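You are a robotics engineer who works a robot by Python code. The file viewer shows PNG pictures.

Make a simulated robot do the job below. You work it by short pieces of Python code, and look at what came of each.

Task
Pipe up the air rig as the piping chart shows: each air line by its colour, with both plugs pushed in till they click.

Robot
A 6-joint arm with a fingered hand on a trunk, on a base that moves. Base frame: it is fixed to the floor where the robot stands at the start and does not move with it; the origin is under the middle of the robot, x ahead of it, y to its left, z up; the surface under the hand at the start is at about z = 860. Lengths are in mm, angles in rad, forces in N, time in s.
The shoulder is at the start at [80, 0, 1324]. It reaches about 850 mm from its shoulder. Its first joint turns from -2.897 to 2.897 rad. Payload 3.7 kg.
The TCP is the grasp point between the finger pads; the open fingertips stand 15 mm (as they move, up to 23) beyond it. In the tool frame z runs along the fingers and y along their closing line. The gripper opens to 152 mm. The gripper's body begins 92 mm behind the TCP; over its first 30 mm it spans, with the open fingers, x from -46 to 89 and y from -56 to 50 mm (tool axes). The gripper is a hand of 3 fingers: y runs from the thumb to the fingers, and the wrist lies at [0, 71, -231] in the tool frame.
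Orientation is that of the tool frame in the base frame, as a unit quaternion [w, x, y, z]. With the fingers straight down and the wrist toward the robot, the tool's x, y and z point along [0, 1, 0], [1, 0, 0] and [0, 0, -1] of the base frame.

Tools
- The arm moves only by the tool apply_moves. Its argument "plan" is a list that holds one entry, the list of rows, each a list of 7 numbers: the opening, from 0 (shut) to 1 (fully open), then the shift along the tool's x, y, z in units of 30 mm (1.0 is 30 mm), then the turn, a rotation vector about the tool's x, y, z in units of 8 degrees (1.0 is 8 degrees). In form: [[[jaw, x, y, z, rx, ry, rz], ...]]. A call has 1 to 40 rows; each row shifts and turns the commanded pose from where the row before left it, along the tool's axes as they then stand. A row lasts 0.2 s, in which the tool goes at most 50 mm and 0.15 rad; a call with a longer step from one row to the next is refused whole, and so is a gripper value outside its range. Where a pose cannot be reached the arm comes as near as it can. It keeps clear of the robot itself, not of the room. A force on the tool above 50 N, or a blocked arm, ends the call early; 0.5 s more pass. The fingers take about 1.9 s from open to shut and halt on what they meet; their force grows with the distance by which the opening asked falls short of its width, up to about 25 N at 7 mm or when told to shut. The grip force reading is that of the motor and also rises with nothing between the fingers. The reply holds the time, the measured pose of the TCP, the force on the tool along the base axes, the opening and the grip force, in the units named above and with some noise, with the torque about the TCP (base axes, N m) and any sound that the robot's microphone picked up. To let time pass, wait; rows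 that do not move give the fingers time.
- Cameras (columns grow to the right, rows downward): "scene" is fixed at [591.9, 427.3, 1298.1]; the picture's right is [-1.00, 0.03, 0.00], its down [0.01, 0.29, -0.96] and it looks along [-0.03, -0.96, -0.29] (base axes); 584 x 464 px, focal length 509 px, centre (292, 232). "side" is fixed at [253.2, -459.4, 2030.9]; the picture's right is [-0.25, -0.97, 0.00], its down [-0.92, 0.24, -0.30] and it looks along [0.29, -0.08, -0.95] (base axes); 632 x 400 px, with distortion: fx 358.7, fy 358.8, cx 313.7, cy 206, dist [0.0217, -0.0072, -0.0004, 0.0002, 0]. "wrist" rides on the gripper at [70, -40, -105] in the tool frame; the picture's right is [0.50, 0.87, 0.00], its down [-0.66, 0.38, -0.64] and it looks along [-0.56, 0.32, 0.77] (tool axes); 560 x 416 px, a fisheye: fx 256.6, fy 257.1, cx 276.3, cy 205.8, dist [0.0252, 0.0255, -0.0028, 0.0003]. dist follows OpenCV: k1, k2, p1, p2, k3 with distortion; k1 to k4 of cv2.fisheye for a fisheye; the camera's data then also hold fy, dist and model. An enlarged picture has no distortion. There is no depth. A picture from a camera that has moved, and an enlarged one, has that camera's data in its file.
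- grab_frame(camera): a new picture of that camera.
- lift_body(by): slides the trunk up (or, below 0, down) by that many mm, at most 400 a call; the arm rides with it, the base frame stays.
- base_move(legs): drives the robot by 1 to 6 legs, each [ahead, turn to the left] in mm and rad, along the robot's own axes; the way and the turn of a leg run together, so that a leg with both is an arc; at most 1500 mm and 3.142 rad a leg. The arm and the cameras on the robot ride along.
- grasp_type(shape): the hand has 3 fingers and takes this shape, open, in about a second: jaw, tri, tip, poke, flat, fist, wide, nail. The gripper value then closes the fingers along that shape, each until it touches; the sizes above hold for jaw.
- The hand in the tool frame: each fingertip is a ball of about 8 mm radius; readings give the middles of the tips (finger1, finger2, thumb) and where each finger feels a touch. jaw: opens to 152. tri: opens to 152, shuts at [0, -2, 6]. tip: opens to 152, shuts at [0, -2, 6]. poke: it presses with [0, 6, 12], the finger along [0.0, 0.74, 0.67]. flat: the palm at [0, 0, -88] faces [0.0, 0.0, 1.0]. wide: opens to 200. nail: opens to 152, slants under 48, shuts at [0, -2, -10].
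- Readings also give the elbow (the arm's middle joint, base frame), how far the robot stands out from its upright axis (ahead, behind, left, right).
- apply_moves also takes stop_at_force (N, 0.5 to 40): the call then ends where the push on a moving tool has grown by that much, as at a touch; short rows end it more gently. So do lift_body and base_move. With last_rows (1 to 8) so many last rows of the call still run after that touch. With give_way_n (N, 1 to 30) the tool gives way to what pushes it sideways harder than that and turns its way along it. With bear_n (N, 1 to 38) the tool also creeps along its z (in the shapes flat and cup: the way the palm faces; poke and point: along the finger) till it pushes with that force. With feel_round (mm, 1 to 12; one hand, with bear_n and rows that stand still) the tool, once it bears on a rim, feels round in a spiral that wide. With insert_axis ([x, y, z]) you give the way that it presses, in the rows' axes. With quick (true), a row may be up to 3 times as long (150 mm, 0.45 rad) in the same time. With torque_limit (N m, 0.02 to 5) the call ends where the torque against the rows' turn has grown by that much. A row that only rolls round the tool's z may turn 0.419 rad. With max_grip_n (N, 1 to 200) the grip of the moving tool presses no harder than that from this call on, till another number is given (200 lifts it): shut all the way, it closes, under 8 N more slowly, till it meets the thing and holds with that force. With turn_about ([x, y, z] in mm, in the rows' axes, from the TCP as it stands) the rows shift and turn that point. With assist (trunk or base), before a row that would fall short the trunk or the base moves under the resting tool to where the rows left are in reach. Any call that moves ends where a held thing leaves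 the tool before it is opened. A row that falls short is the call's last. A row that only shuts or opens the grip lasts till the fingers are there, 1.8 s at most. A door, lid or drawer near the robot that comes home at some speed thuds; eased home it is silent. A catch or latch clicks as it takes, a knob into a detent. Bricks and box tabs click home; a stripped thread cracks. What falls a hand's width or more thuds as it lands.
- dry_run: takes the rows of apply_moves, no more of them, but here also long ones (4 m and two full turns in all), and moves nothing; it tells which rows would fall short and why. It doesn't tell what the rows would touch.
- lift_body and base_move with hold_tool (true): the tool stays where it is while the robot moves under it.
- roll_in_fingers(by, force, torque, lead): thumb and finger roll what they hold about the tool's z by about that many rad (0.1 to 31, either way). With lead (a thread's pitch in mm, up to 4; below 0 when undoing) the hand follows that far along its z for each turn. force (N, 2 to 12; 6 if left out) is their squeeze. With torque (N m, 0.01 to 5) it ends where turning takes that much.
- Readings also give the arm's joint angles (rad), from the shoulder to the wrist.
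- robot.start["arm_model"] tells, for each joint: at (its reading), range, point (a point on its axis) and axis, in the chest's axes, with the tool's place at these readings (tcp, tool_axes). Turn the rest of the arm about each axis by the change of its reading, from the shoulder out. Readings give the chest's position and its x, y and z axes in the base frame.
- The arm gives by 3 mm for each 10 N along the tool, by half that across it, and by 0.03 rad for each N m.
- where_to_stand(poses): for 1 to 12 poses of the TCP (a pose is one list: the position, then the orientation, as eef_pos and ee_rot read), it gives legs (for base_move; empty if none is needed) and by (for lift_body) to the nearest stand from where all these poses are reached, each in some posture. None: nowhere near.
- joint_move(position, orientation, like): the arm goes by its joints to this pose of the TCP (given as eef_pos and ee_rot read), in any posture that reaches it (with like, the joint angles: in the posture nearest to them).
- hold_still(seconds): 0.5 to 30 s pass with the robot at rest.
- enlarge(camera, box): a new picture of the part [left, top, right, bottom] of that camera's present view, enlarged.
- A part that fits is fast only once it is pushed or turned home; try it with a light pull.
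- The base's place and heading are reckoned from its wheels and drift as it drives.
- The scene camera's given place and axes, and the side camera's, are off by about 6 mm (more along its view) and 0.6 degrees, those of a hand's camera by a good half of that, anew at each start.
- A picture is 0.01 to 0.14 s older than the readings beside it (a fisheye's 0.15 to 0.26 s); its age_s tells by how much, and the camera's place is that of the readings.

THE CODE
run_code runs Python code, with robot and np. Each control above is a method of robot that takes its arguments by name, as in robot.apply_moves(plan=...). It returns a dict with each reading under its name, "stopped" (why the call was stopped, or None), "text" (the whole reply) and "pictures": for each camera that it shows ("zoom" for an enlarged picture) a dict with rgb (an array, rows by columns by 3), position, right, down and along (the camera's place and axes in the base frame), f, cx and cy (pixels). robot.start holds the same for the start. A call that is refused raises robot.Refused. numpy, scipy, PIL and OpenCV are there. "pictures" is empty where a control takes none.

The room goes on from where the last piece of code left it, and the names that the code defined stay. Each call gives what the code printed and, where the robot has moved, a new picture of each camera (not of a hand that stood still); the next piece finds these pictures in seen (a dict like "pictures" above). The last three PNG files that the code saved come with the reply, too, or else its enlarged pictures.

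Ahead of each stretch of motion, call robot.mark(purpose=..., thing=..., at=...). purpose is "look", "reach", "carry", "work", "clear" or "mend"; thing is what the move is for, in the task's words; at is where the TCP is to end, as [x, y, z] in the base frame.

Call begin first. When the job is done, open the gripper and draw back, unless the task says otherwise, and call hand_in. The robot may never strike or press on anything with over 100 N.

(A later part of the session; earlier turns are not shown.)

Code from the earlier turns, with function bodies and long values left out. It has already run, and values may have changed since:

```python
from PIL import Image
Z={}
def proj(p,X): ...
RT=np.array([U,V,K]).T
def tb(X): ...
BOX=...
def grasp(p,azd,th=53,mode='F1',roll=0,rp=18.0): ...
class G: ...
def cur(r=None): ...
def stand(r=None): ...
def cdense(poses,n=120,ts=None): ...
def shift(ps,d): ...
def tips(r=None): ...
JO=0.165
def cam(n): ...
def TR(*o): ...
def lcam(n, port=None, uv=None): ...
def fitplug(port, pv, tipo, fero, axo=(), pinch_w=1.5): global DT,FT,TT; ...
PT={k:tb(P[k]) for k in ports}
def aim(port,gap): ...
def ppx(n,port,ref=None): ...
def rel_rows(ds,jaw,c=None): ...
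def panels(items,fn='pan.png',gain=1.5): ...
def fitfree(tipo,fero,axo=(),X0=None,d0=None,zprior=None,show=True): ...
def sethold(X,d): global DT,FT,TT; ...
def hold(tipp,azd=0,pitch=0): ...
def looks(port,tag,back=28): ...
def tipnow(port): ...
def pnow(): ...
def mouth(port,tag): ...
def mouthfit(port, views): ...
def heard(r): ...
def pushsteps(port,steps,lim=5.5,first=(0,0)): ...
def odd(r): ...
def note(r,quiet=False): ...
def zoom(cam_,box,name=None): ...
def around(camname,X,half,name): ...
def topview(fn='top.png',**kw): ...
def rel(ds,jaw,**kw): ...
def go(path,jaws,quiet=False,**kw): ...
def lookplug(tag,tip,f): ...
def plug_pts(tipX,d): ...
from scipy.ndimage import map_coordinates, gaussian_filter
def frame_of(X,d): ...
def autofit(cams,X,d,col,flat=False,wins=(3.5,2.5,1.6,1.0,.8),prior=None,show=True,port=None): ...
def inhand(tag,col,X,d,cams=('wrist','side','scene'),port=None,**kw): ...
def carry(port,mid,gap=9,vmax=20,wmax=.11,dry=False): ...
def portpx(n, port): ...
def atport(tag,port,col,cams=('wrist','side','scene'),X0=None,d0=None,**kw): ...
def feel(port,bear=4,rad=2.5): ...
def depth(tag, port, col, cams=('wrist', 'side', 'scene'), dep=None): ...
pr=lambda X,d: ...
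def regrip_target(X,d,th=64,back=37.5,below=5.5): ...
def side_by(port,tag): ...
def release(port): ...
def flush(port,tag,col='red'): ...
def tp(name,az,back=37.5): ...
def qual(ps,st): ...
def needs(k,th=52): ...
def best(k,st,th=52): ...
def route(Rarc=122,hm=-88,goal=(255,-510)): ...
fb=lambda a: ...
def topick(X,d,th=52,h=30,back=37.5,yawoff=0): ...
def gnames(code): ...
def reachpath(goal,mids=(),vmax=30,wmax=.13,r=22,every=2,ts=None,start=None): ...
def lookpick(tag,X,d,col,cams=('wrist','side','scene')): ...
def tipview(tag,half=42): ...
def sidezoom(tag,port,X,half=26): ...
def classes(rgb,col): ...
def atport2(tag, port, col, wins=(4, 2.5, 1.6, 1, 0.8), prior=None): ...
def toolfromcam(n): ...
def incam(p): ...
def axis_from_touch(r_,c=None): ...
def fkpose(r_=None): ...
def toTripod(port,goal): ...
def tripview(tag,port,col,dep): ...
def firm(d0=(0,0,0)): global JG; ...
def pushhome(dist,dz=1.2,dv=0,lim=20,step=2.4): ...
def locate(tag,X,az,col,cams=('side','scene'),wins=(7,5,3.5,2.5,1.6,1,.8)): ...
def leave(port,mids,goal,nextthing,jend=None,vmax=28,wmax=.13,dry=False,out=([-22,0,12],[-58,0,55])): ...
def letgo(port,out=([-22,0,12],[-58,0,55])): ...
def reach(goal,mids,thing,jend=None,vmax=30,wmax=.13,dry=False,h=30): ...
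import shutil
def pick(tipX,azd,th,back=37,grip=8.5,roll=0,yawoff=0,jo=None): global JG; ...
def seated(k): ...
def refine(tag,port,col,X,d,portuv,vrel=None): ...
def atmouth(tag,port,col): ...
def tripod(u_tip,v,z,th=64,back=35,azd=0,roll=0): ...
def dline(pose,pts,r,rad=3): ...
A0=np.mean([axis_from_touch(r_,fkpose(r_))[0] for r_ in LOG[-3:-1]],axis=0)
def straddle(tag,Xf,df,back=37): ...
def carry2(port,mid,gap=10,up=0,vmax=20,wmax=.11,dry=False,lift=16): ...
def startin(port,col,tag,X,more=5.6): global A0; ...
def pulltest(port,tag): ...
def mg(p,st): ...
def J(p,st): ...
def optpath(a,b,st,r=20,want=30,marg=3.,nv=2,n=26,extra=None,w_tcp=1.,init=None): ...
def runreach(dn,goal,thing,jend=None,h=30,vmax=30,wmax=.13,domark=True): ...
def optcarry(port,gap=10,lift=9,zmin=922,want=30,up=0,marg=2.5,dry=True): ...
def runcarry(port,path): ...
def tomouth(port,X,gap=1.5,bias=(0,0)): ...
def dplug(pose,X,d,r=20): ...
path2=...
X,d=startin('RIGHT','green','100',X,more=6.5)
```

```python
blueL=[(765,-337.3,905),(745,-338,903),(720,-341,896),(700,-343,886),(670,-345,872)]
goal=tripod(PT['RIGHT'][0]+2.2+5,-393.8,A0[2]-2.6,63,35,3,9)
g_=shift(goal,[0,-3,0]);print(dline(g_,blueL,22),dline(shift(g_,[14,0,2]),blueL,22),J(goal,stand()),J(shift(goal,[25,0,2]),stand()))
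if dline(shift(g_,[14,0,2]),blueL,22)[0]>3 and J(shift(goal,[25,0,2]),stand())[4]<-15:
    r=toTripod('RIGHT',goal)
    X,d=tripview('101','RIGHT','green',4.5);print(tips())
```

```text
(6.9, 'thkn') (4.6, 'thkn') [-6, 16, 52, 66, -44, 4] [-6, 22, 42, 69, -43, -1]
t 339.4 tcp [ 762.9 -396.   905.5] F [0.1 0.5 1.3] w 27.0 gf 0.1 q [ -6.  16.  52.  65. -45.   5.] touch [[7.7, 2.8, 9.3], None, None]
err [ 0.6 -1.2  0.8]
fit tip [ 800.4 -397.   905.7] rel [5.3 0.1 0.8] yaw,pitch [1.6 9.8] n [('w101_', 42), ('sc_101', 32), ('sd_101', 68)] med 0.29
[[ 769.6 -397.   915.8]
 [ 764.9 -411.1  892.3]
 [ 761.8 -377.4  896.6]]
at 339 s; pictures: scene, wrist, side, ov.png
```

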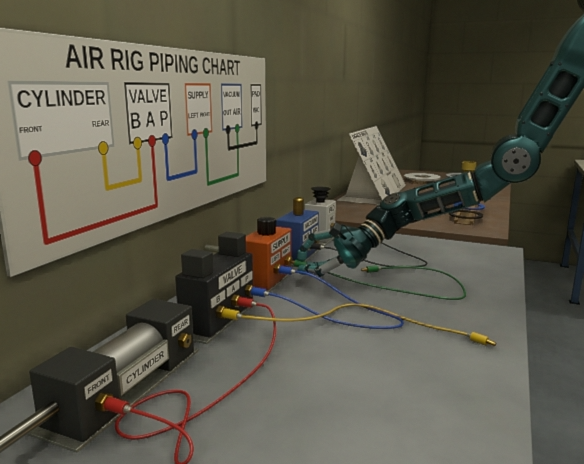

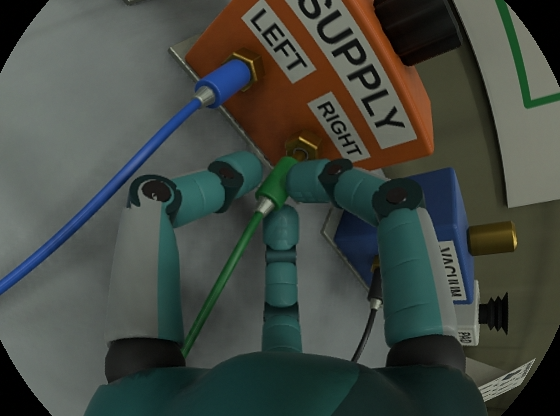

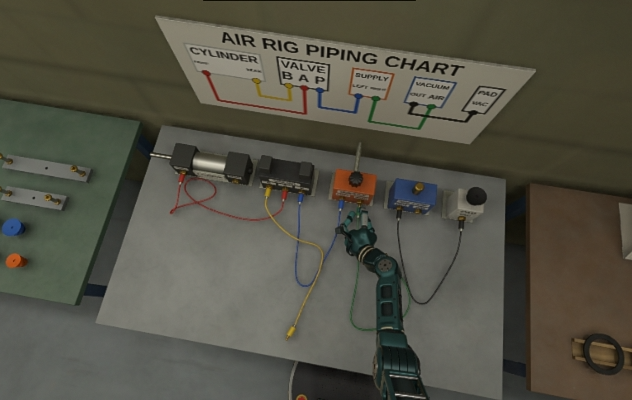

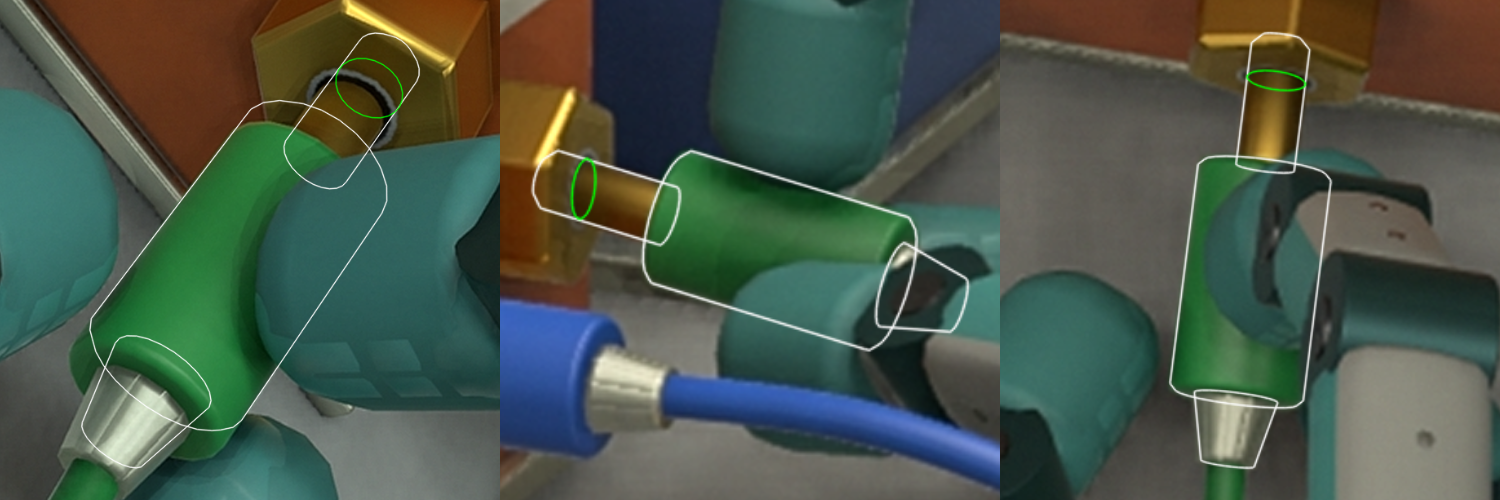

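```python
print(G.last['fingertips'])
r=firm((-.8,.5,-.6))
if all(r['touch']):
    print(cur()[1]@np.mean(r['touch'],axis=0)+fkpose()[0])
    r=pushhome(24.5,dz=3.5,lim=21)
flush('RIGHT','102')
```

```text
[[10.7, 5.9, 1.3], [-16.4, 10.3, 5.8], [-0.6, -20.0, 5.1]]
t 340.7 tcp [ 763.  -394.9  905.4] F [-0.5  0.2  0.5] w 15.7 gf 15.6 q [ -6.  16.  52.  65. -45.   5.] touch [[11.4, 5.8, 8.9], [-7.0, 4.5, 4.4], [0.1, -7.2, 3.2]]
[[14.3, 7.3, 4.8], [-12.2, 7.3, 4.7], [-0.7, -11.9, 4.7]]
[ 767.7 -394.7  905.1]
t 343.4 tcp [ 770.6 -393.8  907. ] F [-3.2 -0.3  2.7] w 16.5 gf 18.7 q [ -6.  18.  49.  67. -44.   2.] touch [[11.8, 5.9, 10.6], [-6.5, 3.8, 3.2], [-0.3, -6.2, 3.3]]
  >> ["stopped in row 11: the force on the tool changed by as much as was asked; the commanded pose now lies on the row's line, as far along as the tool got"]
heard None [[13.3, 7.8, 4.6], [-11.0, 5.5, 5.0], [-0.7, -11.9, 4.7]]
at 343 s; pictures: scene, wrist, side, ov.png
```

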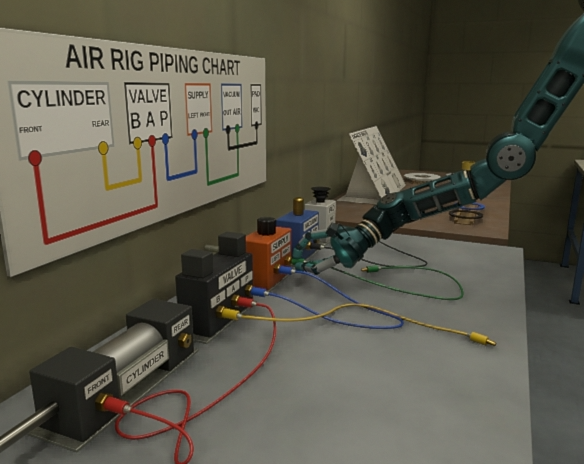

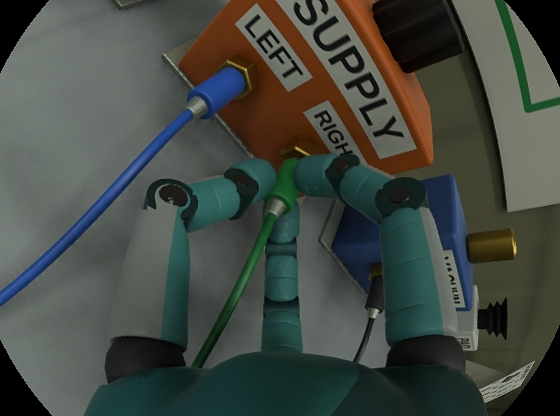

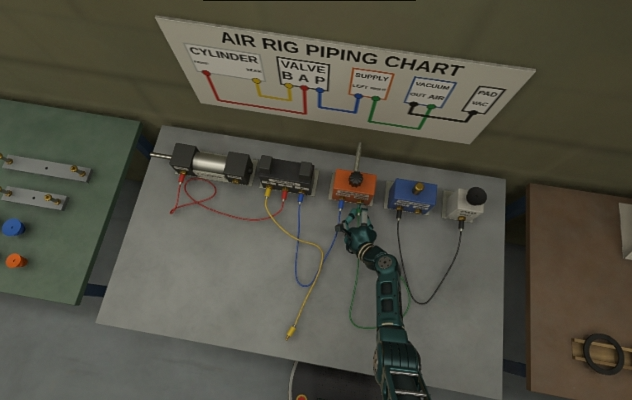

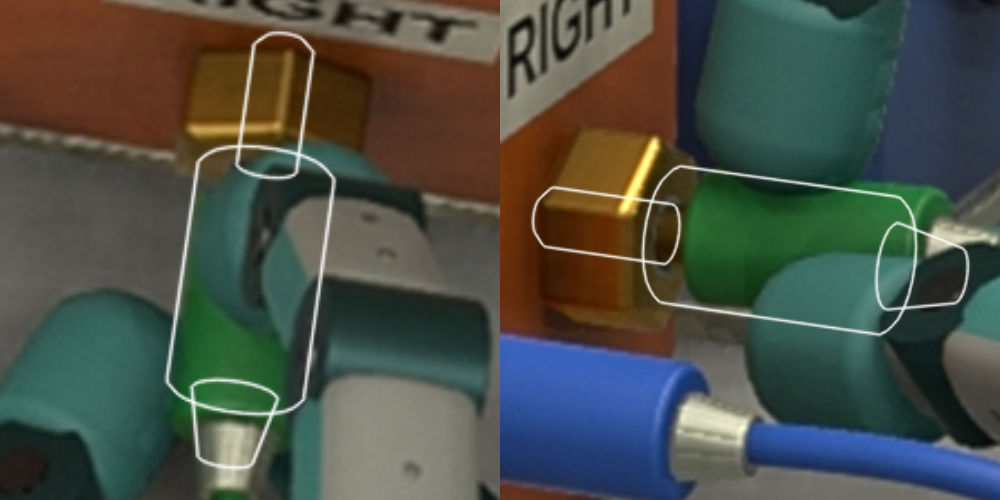

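```python
r=rel([[0,0,-1.5],[1,0,-2.6]]+[[x,0,-2.6] for x in (3.4,5.8,8.2,10.6,13,15.2,15.2,15.2)],0,stop_at_force=21);print('heard',r.get('heard'))
flush('RIGHT','103')
```

```text
t 345.8 tcp [ 776.9 -394.2  906. ] F [-10.4  -1.9   7.9] w 17.8 gf 18.8 q [ -6.  20.  44.  70. -43.  -2.] touch [[12.4, 8.2, 10.9], [-6.8, 4.5, 2.6], [0.6, -6.7, 3.0]]
  >> ['heard: snap', "stopped in row 9: the force on the tool changed by as much as was asked; the commanded pose now lies on the row's line, as far along as the tool got"]
heard snap
at 346 s; pictures: scene, wrist, side, ov.png
```

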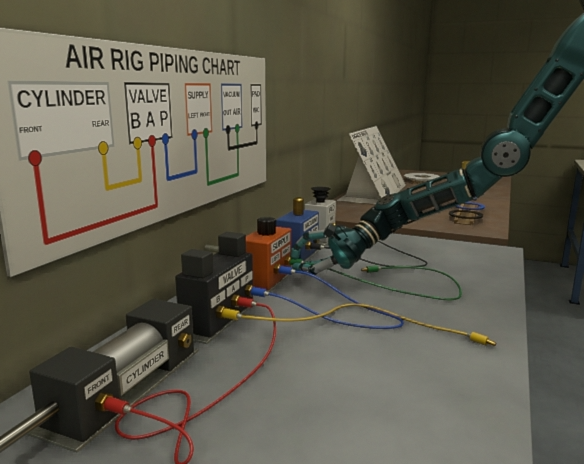

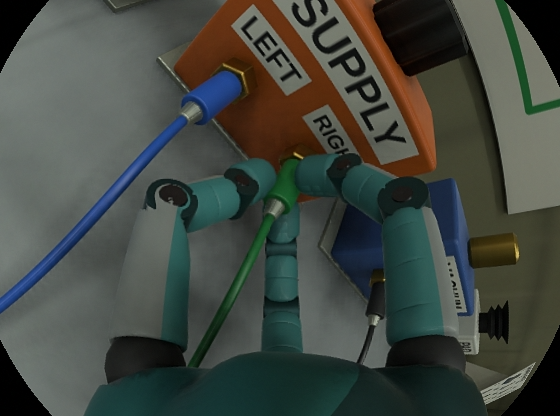

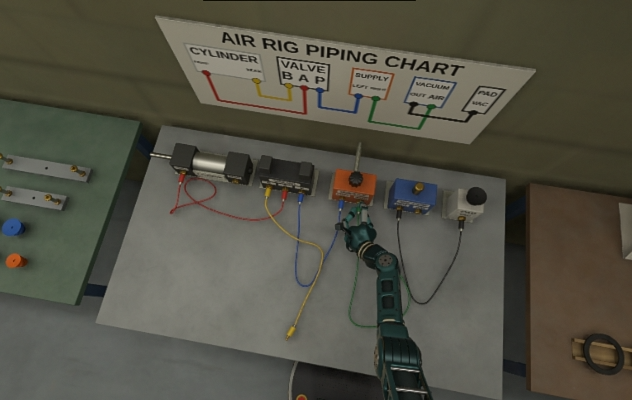

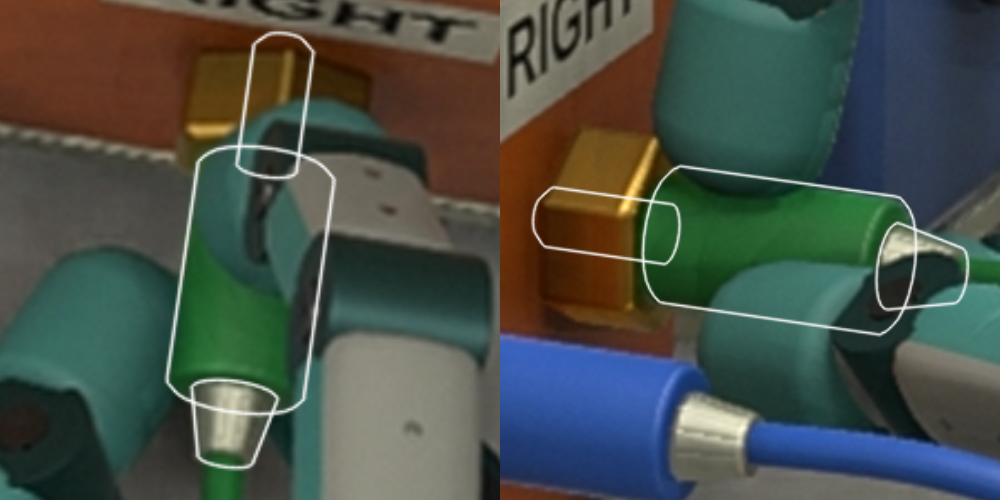

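```python
Fp=pulltest('RIGHT','104')
letgo('RIGHT');flush('RIGHT','104');shutil.copy('ov.png','fl.png');seated('RIGHT')
around('scene',np.array([620,-520,868.]),49,'sc_104g');Image.fromarray(Z['sc_104g']['rgb']).resize((1168,928),Image.BICUBIC).save('gs.png')
topview(u0=250)
```

```text
t 346.8 tcp [ 773.9 -394.   906.6] F [ 6.6 -0.7  1. ] w 16.5 gf 19.0 q [ -6.  18.  48.  67. -43.   2.] touch [[11.0, 5.5, 9.5], [-5.7, 4.8, 3.6], [0.1, -8.0, 4.1]]
pull 6.6
t 348.8 tcp [ 715.2 -393.5  960.1] F [ 0.1  0.6 -0.2] w 28.2 gf 0.0 q [ -7.   3.  83.  52. -53.  25.] touch None
at 349 s; pictures: scene, wrist, side, fl.png, gs.png, top.png
```

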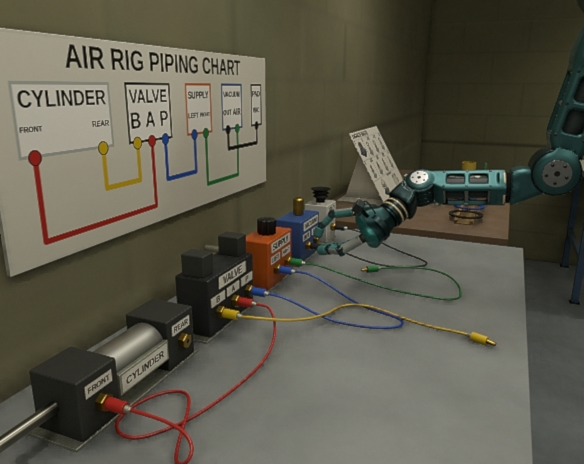

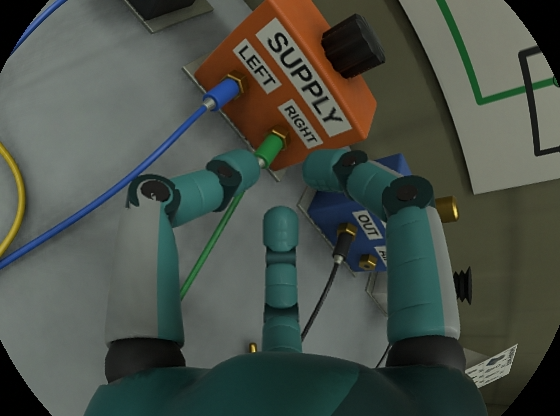

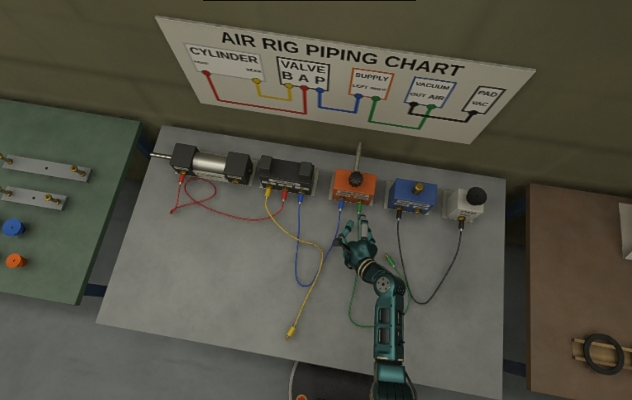

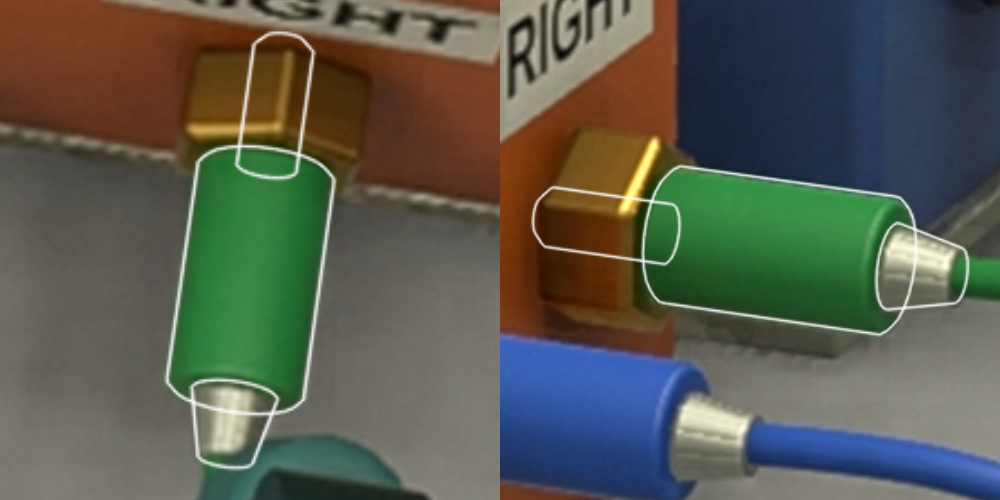

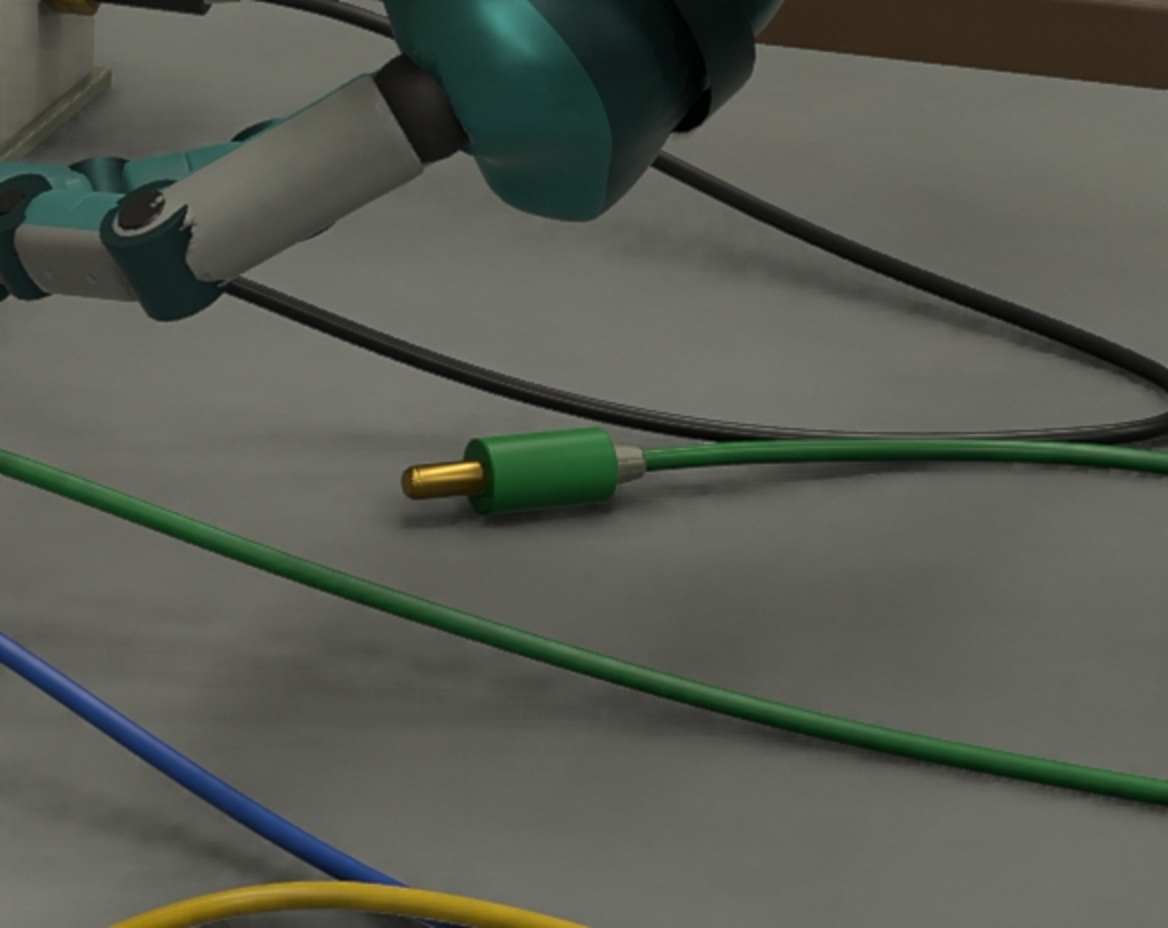

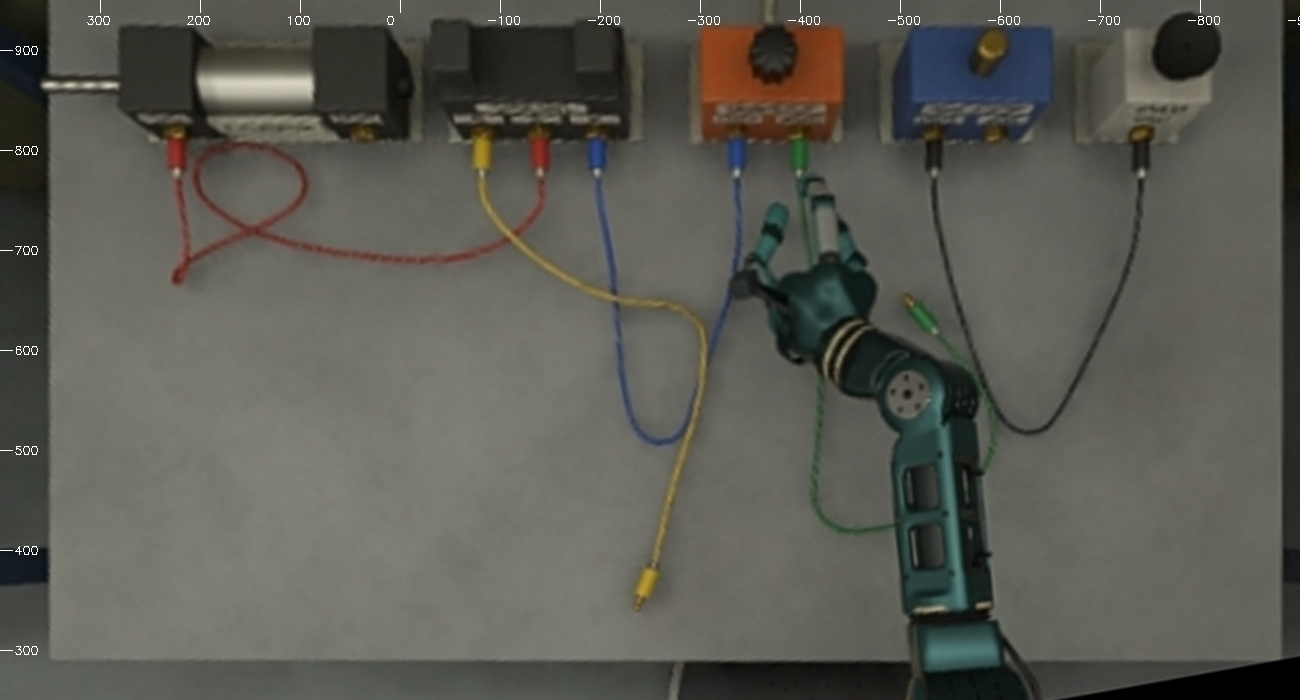

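```python
Xg1,dg1=locate('105',[657,-504,867.5],39,'green')
p_=cam('sd_105');im=p_['rgb'].astype(float);hp=[]
for u_ in (700,680,660,640,620,600):
    vs=np.arange(-535,-580,-.25);uv=proj(p_,np.c_[np.full_like(vs,u_),vs,np.full_like(vs,866.)]@RT.T);g_=map_coordinates(gaussian_filter(im.max(2),1),uv.T[::-1],order=1)
    w_=np.clip(np.median(g_)-g_-20,0,None);hp.append((u_,round(float((vs*w_).sum()/w_.sum()),1),862.3))
print(hp)
azg=np.degrees(np.arctan2(dg1[1],dg1[0]))
for th in (46,48,50,52):
    print(th,[(yo,dline(grasp(np.r_[(Xg1-37*dg1)[:2],869.9],azg+yo,th,rp=20.3),hp,20.3,2.3)) for yo in (-8,0,8)])
Image.fromarray(Z['sd_105']['rgb']).resize((1264,800),Image.BICUBIC).save('gz.png')
```

```text
fit tip [ 654.7 -504.3  867.5]  yaw,pitch [38.5  0. ] n [('sd_105', 89), ('sc_105', 85)] med 0.28
[(700, -543.2, 862.3), (680, -548.1, 862.3), (660, -553.6, 862.3), (640, -559.3, 862.3), (620, -565.1, 862.3), (600, -571.7, 862.3)]
46 [(-8, (3.1, 'f2dist')), (0, (2.9, 'f2dist')), (8, (3.0, 'f2dist'))]
48 [(-8, (2.8, 'f2dist')), (0, (2.6, 'f2dist')), (8, (2.7, 'f2dist'))]
50 [(-8, (2.4, 'f2dist')), (0, (2.2, 'f2dist')), (8, (2.3, 'f2dist'))]
52 [(-8, (2.1, 'f2dist')), (0, (1.9, 'f2dist')), (8, (1.9, 'f2dist'))]
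at 349 s; pictures: ov.png, gz.png
```

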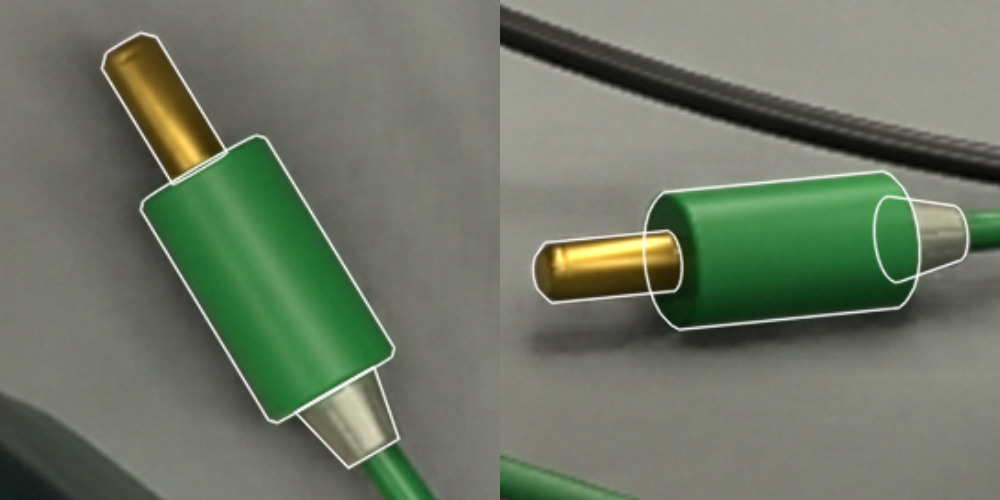

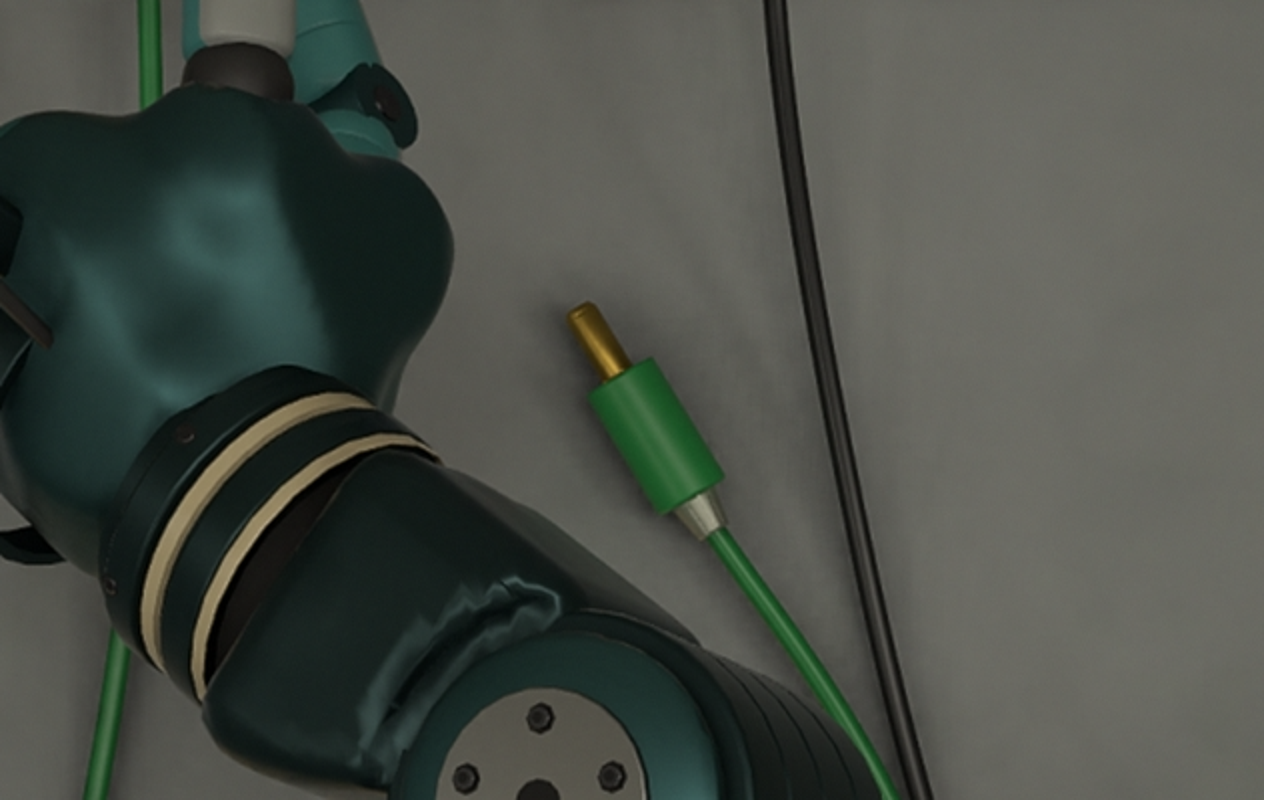

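```python
goal=topick(Xg1+[1.8,2,0],dg1,th=50,h=26,back=37)
dn=cdense([G.cmd,grasp([665,-470,940],22,56),goal])
r=runreach(dn,goal,'green air line',jend=JO,h=26,vmax=24,wmax=.12)
o=lookpick('106',Xg1,dg1,'green');tipview('106');straddle('106',Xg1,dg1)
```

```text
rows 10 qmin [  -5.    2.   70.   37. -104.  -18.] qmax [ 24.  12.  88.  51. -57.  23.] max dq 9.4 margin 11.5 clear (31.3, 'table', 'thdj') 8
t 350.9 tcp [ 626.5 -526.   904.3] F [-1.1 -0.4 -0.5] w 24.7 gf 0.1 q [  24.   12.   70.   37. -103.  -18.] touch None
err [-1.2 -0.6 -1.3]
fixed: fit tip [ 654.8 -504.5  867.4]  yaw,pitch [38.8  0. ] n [('sd_106', 72), ('sc_106', 76)] med 0.23
wrist: fit tip [ 654.4 -507.2  868. ]  yaw,pitch [40. -0.] n [('w106_', 59)] med 0.15
[[ 640.9 -514.3  915.1]
 [ 637.4 -541.2  891.5]
 [ 614.  -513.   893.4]]
plug raised [459.5 381.7] tips [array([430.2, 362.7]), array([489.7, 398.3])] px/mm 3.612491654152848
at 351 s; pictures: scene, wrist, side, ov.png, tips.png
```

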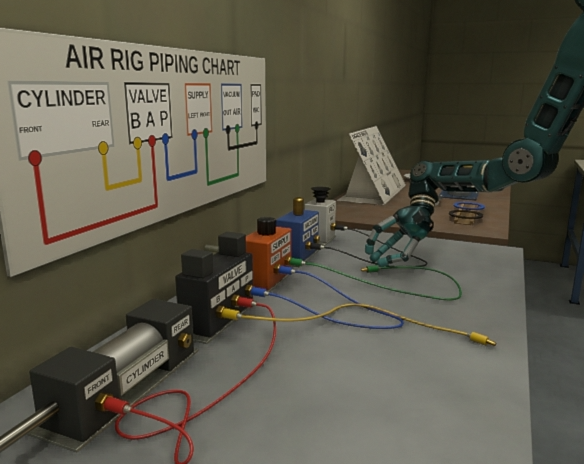

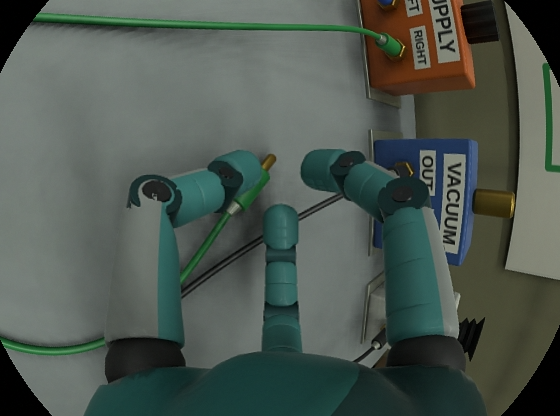

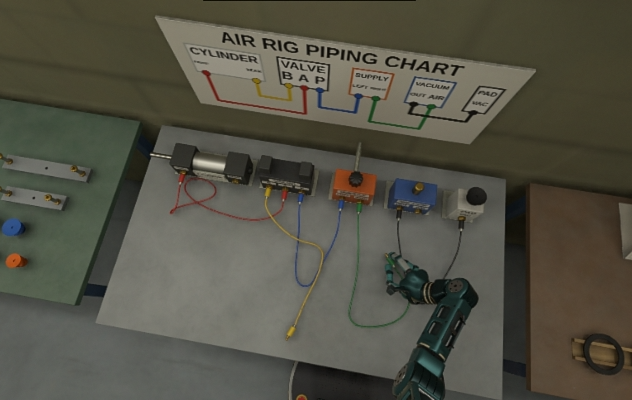

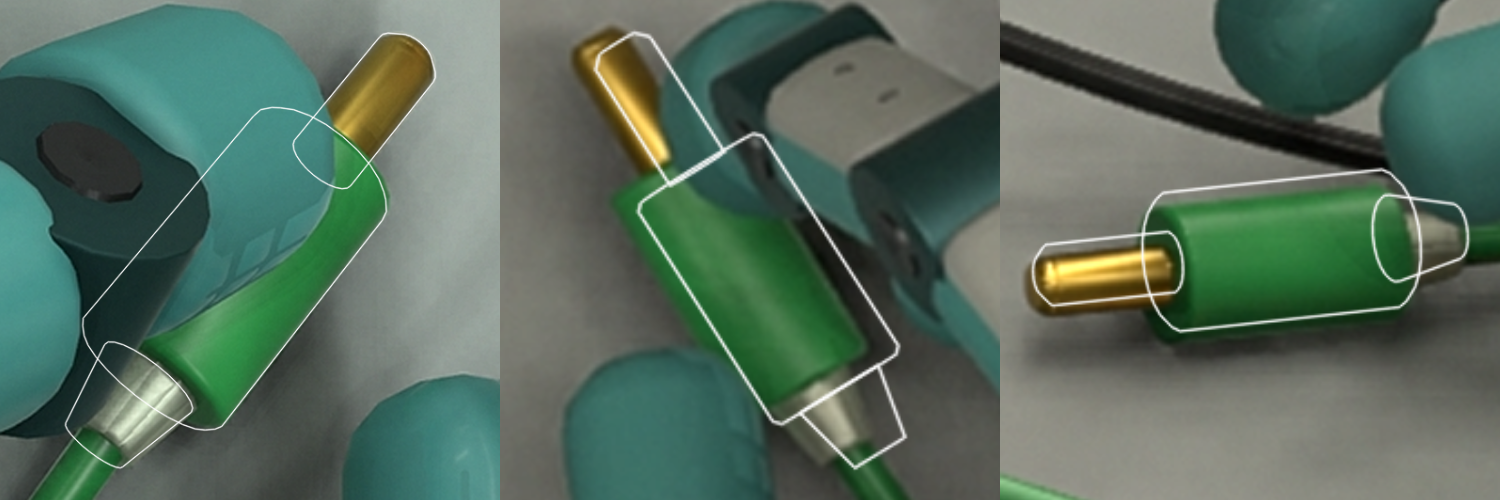

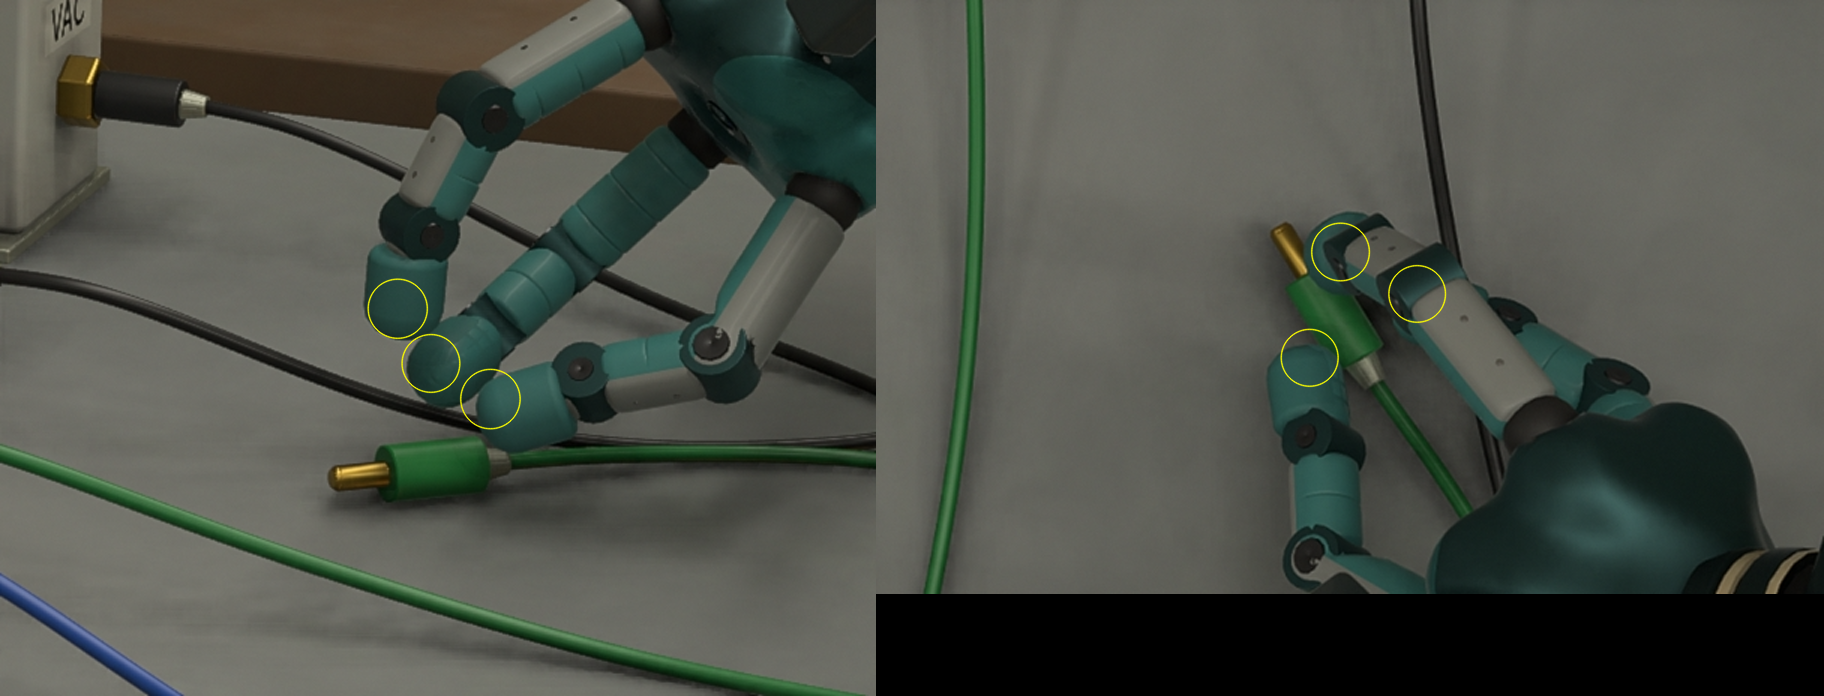

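```python
Xp=np.array([657.2,-503.2,868]);res_=pick(Xp,39,50,back=37.5)
if res_:
    pin,f=res_;X,d=inhand('107','green',Xp,f,cams=('wrist',),flat=True)
    BOX['blkhose']=(660,720,-548,-530,860,898)
    path2=optcarry('AIR',zmin=918,want=22,marg=3,lift=12)
```

```text
>> ["stopped in row 8: the force on the tool changed by as much as was asked; the commanded pose now lies on the row's line, as far along as the tool got"]
down [[643.1, -515.0, 890.8], [638.4, -542.6, 867.9], [616.2, -514.1, 869.2]] pin [ 628.1 -526.8  869.3] [None, None, [-4.3, -23.0, 15.7]] 24.9 0.1
t 353.7 tcp [ 627.6 -526.1  879.6] F [ 0.1 -0.4  1.9] w 21.1 gf 8.3 q [ 24.  14.  61.  36. -98. -22.] touch [[2.9, 1.3, 10.4], [-11.4, 1.4, 5.5], [-3.4, -12.2, 6.1]]
t 354.2 tcp [ 627.6 -526.3  879.9] F [ 0.  -0.1  0.9] w 20.8 gf 8.9 q [ 24.  14.  62.  36. -98. -22.] touch [[2.9, 1.3, 9.6], [-11.3, 0.1, 4.4], [-3.9, -12.1, 5.9]]
[[5.2, 2.8, 1.0], [-12.3, 6.2, 4.2], [0.7, -17.8, 5.1]] [[631.0, -523.2, 883.7], [633.5, -536.3, 871.5], [616.6, -514.9, 870.2]]
fit tip [ 658.5 -501.6  868. ]  yaw,pitch [40.5 -0. ] n [('w107_', 55)] med 0.19
theta eff 49.6 pinch behind tip 41.1 pinch off axis [-2.3  2.7  2.8]
rows 15 qmin [  18.   10.   64.   36. -105.  -21.] qmax [ 29.  18.  74.  48. -73.  18.] max dq 6.2 margin 9.5 clear (8.9, 'blkhose', 'thdj') 12
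  tip [ 659. -502.  874.] az,pitch [41. -0.] [24, 14, 64, 36, -100, -21] [(13.1, 'table', 'thdj')]
  tip [ 651. -504.  902.] az,pitch [37.  4.] [27, 11, 70, 42, -105, -18] [(26.4, 'blkhose', 'f2tip')]
  tip [ 676. -527.  926.] az,pitch [28.  6.] [29, 10, 74, 47, -103, -10] [(22.0, 'blkhose', 'f2tip')]
  tip [ 712. -552.  929.] az,pitch [20.  5.] [27, 12, 74, 47, -96, -2] [(23.8, 'blkhose', 'thtip')]
  tip [ 750. -574.  928.] az,pitch [11.  3.] [23, 14, 73, 45, -87, 7] [(26.9, 'blkhose', 'thdist')]
  tip [ 769. -587.  907.] az,pitch [0. 0.] [18, 15, 70, 42, -75, 18] [(10.3, 'blkhose', 'thdj')]
  tip [ 785. -587.  905.] az,pitch [-0. -0.] [18, 18, 65, 42, -73, 18] [(8.9, 'blkhose', 'thdj')]
  tip [ 785. -587.  905.] az,pitch [-0. -0.] [18, 18, 65, 42, -73, 18] [(8.9, 'blkhose', 'thdj')]
at 354 s; pictures: scene, wrist, side, ov.png
```

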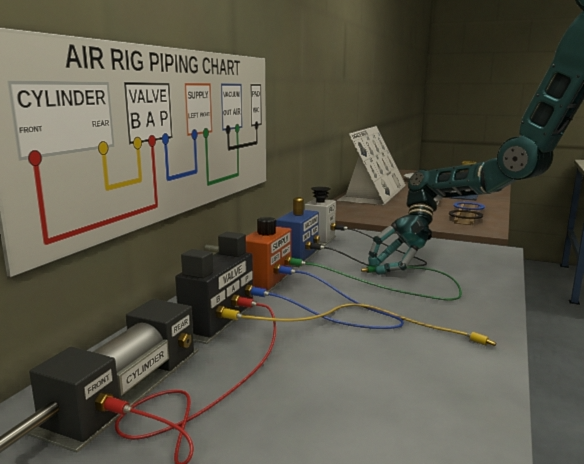

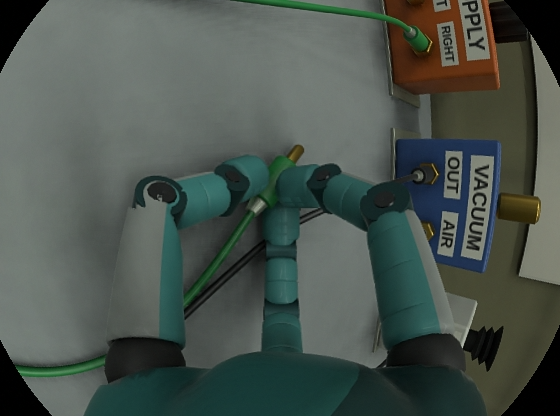

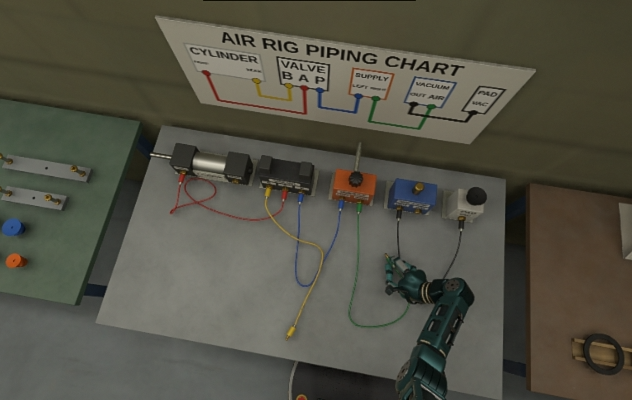

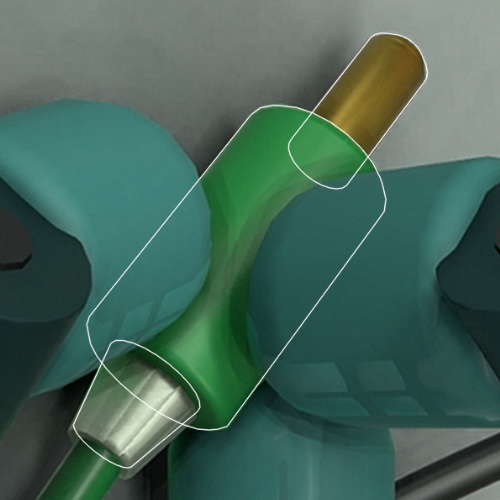

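```python
r=runcarry('AIR',path2)
X,d=atport('108','AIR','green');G.wshift=G.cs['w108_']['position']-cam('w108_')['position'];print(tb(G.wshift))
sidezoom('108','AIR',X)
```

```text
t 357.7 tcp [ 745.  -583.6  916.4] F [ 0.1 -0.  -0.5] w 20.5 gf 8.6 q [ 17.  18.  64.  42. -74.  18.] touch [None, [-11.1, 2.5, 5.8], [-5.0, -10.6, 6.2]]
[[4.5, 1.9, -0.8], [-12.7, 7.7, 3.8], [0.9, -16.4, 4.1]] lag [-0.   1.9 -0.5]
w108_ port px [360.2 171.2] score 0.68 shift mm [ 0.6 -3.8]
sd_108 port px [322.1 152.6] score 0.07 shift mm [0.  0.1]
sc_108 port px [242.6 233.6] score 0.18 shift mm [-0.   0.3]
fit tip [ 780.4 -587.9  902.8] rel [-14.2  -1.   -2.1] yaw,pitch [-1.2 -0.6] n [('w108_', 37), ('sd_108', 33), ('sc_108', 49)] med 0.42
theta eff 50.1 pinch behind tip 37.3 pinch off axis [0.1 4.4 5.1]
[-2.5 -2.7 -0.7]
port [326.1 189.1] tip [323.  242.4] px/mm 3.809122834650641 (396, 632, 3)
at 358 s; pictures: scene, wrist, side, ov.png, sz.png
```

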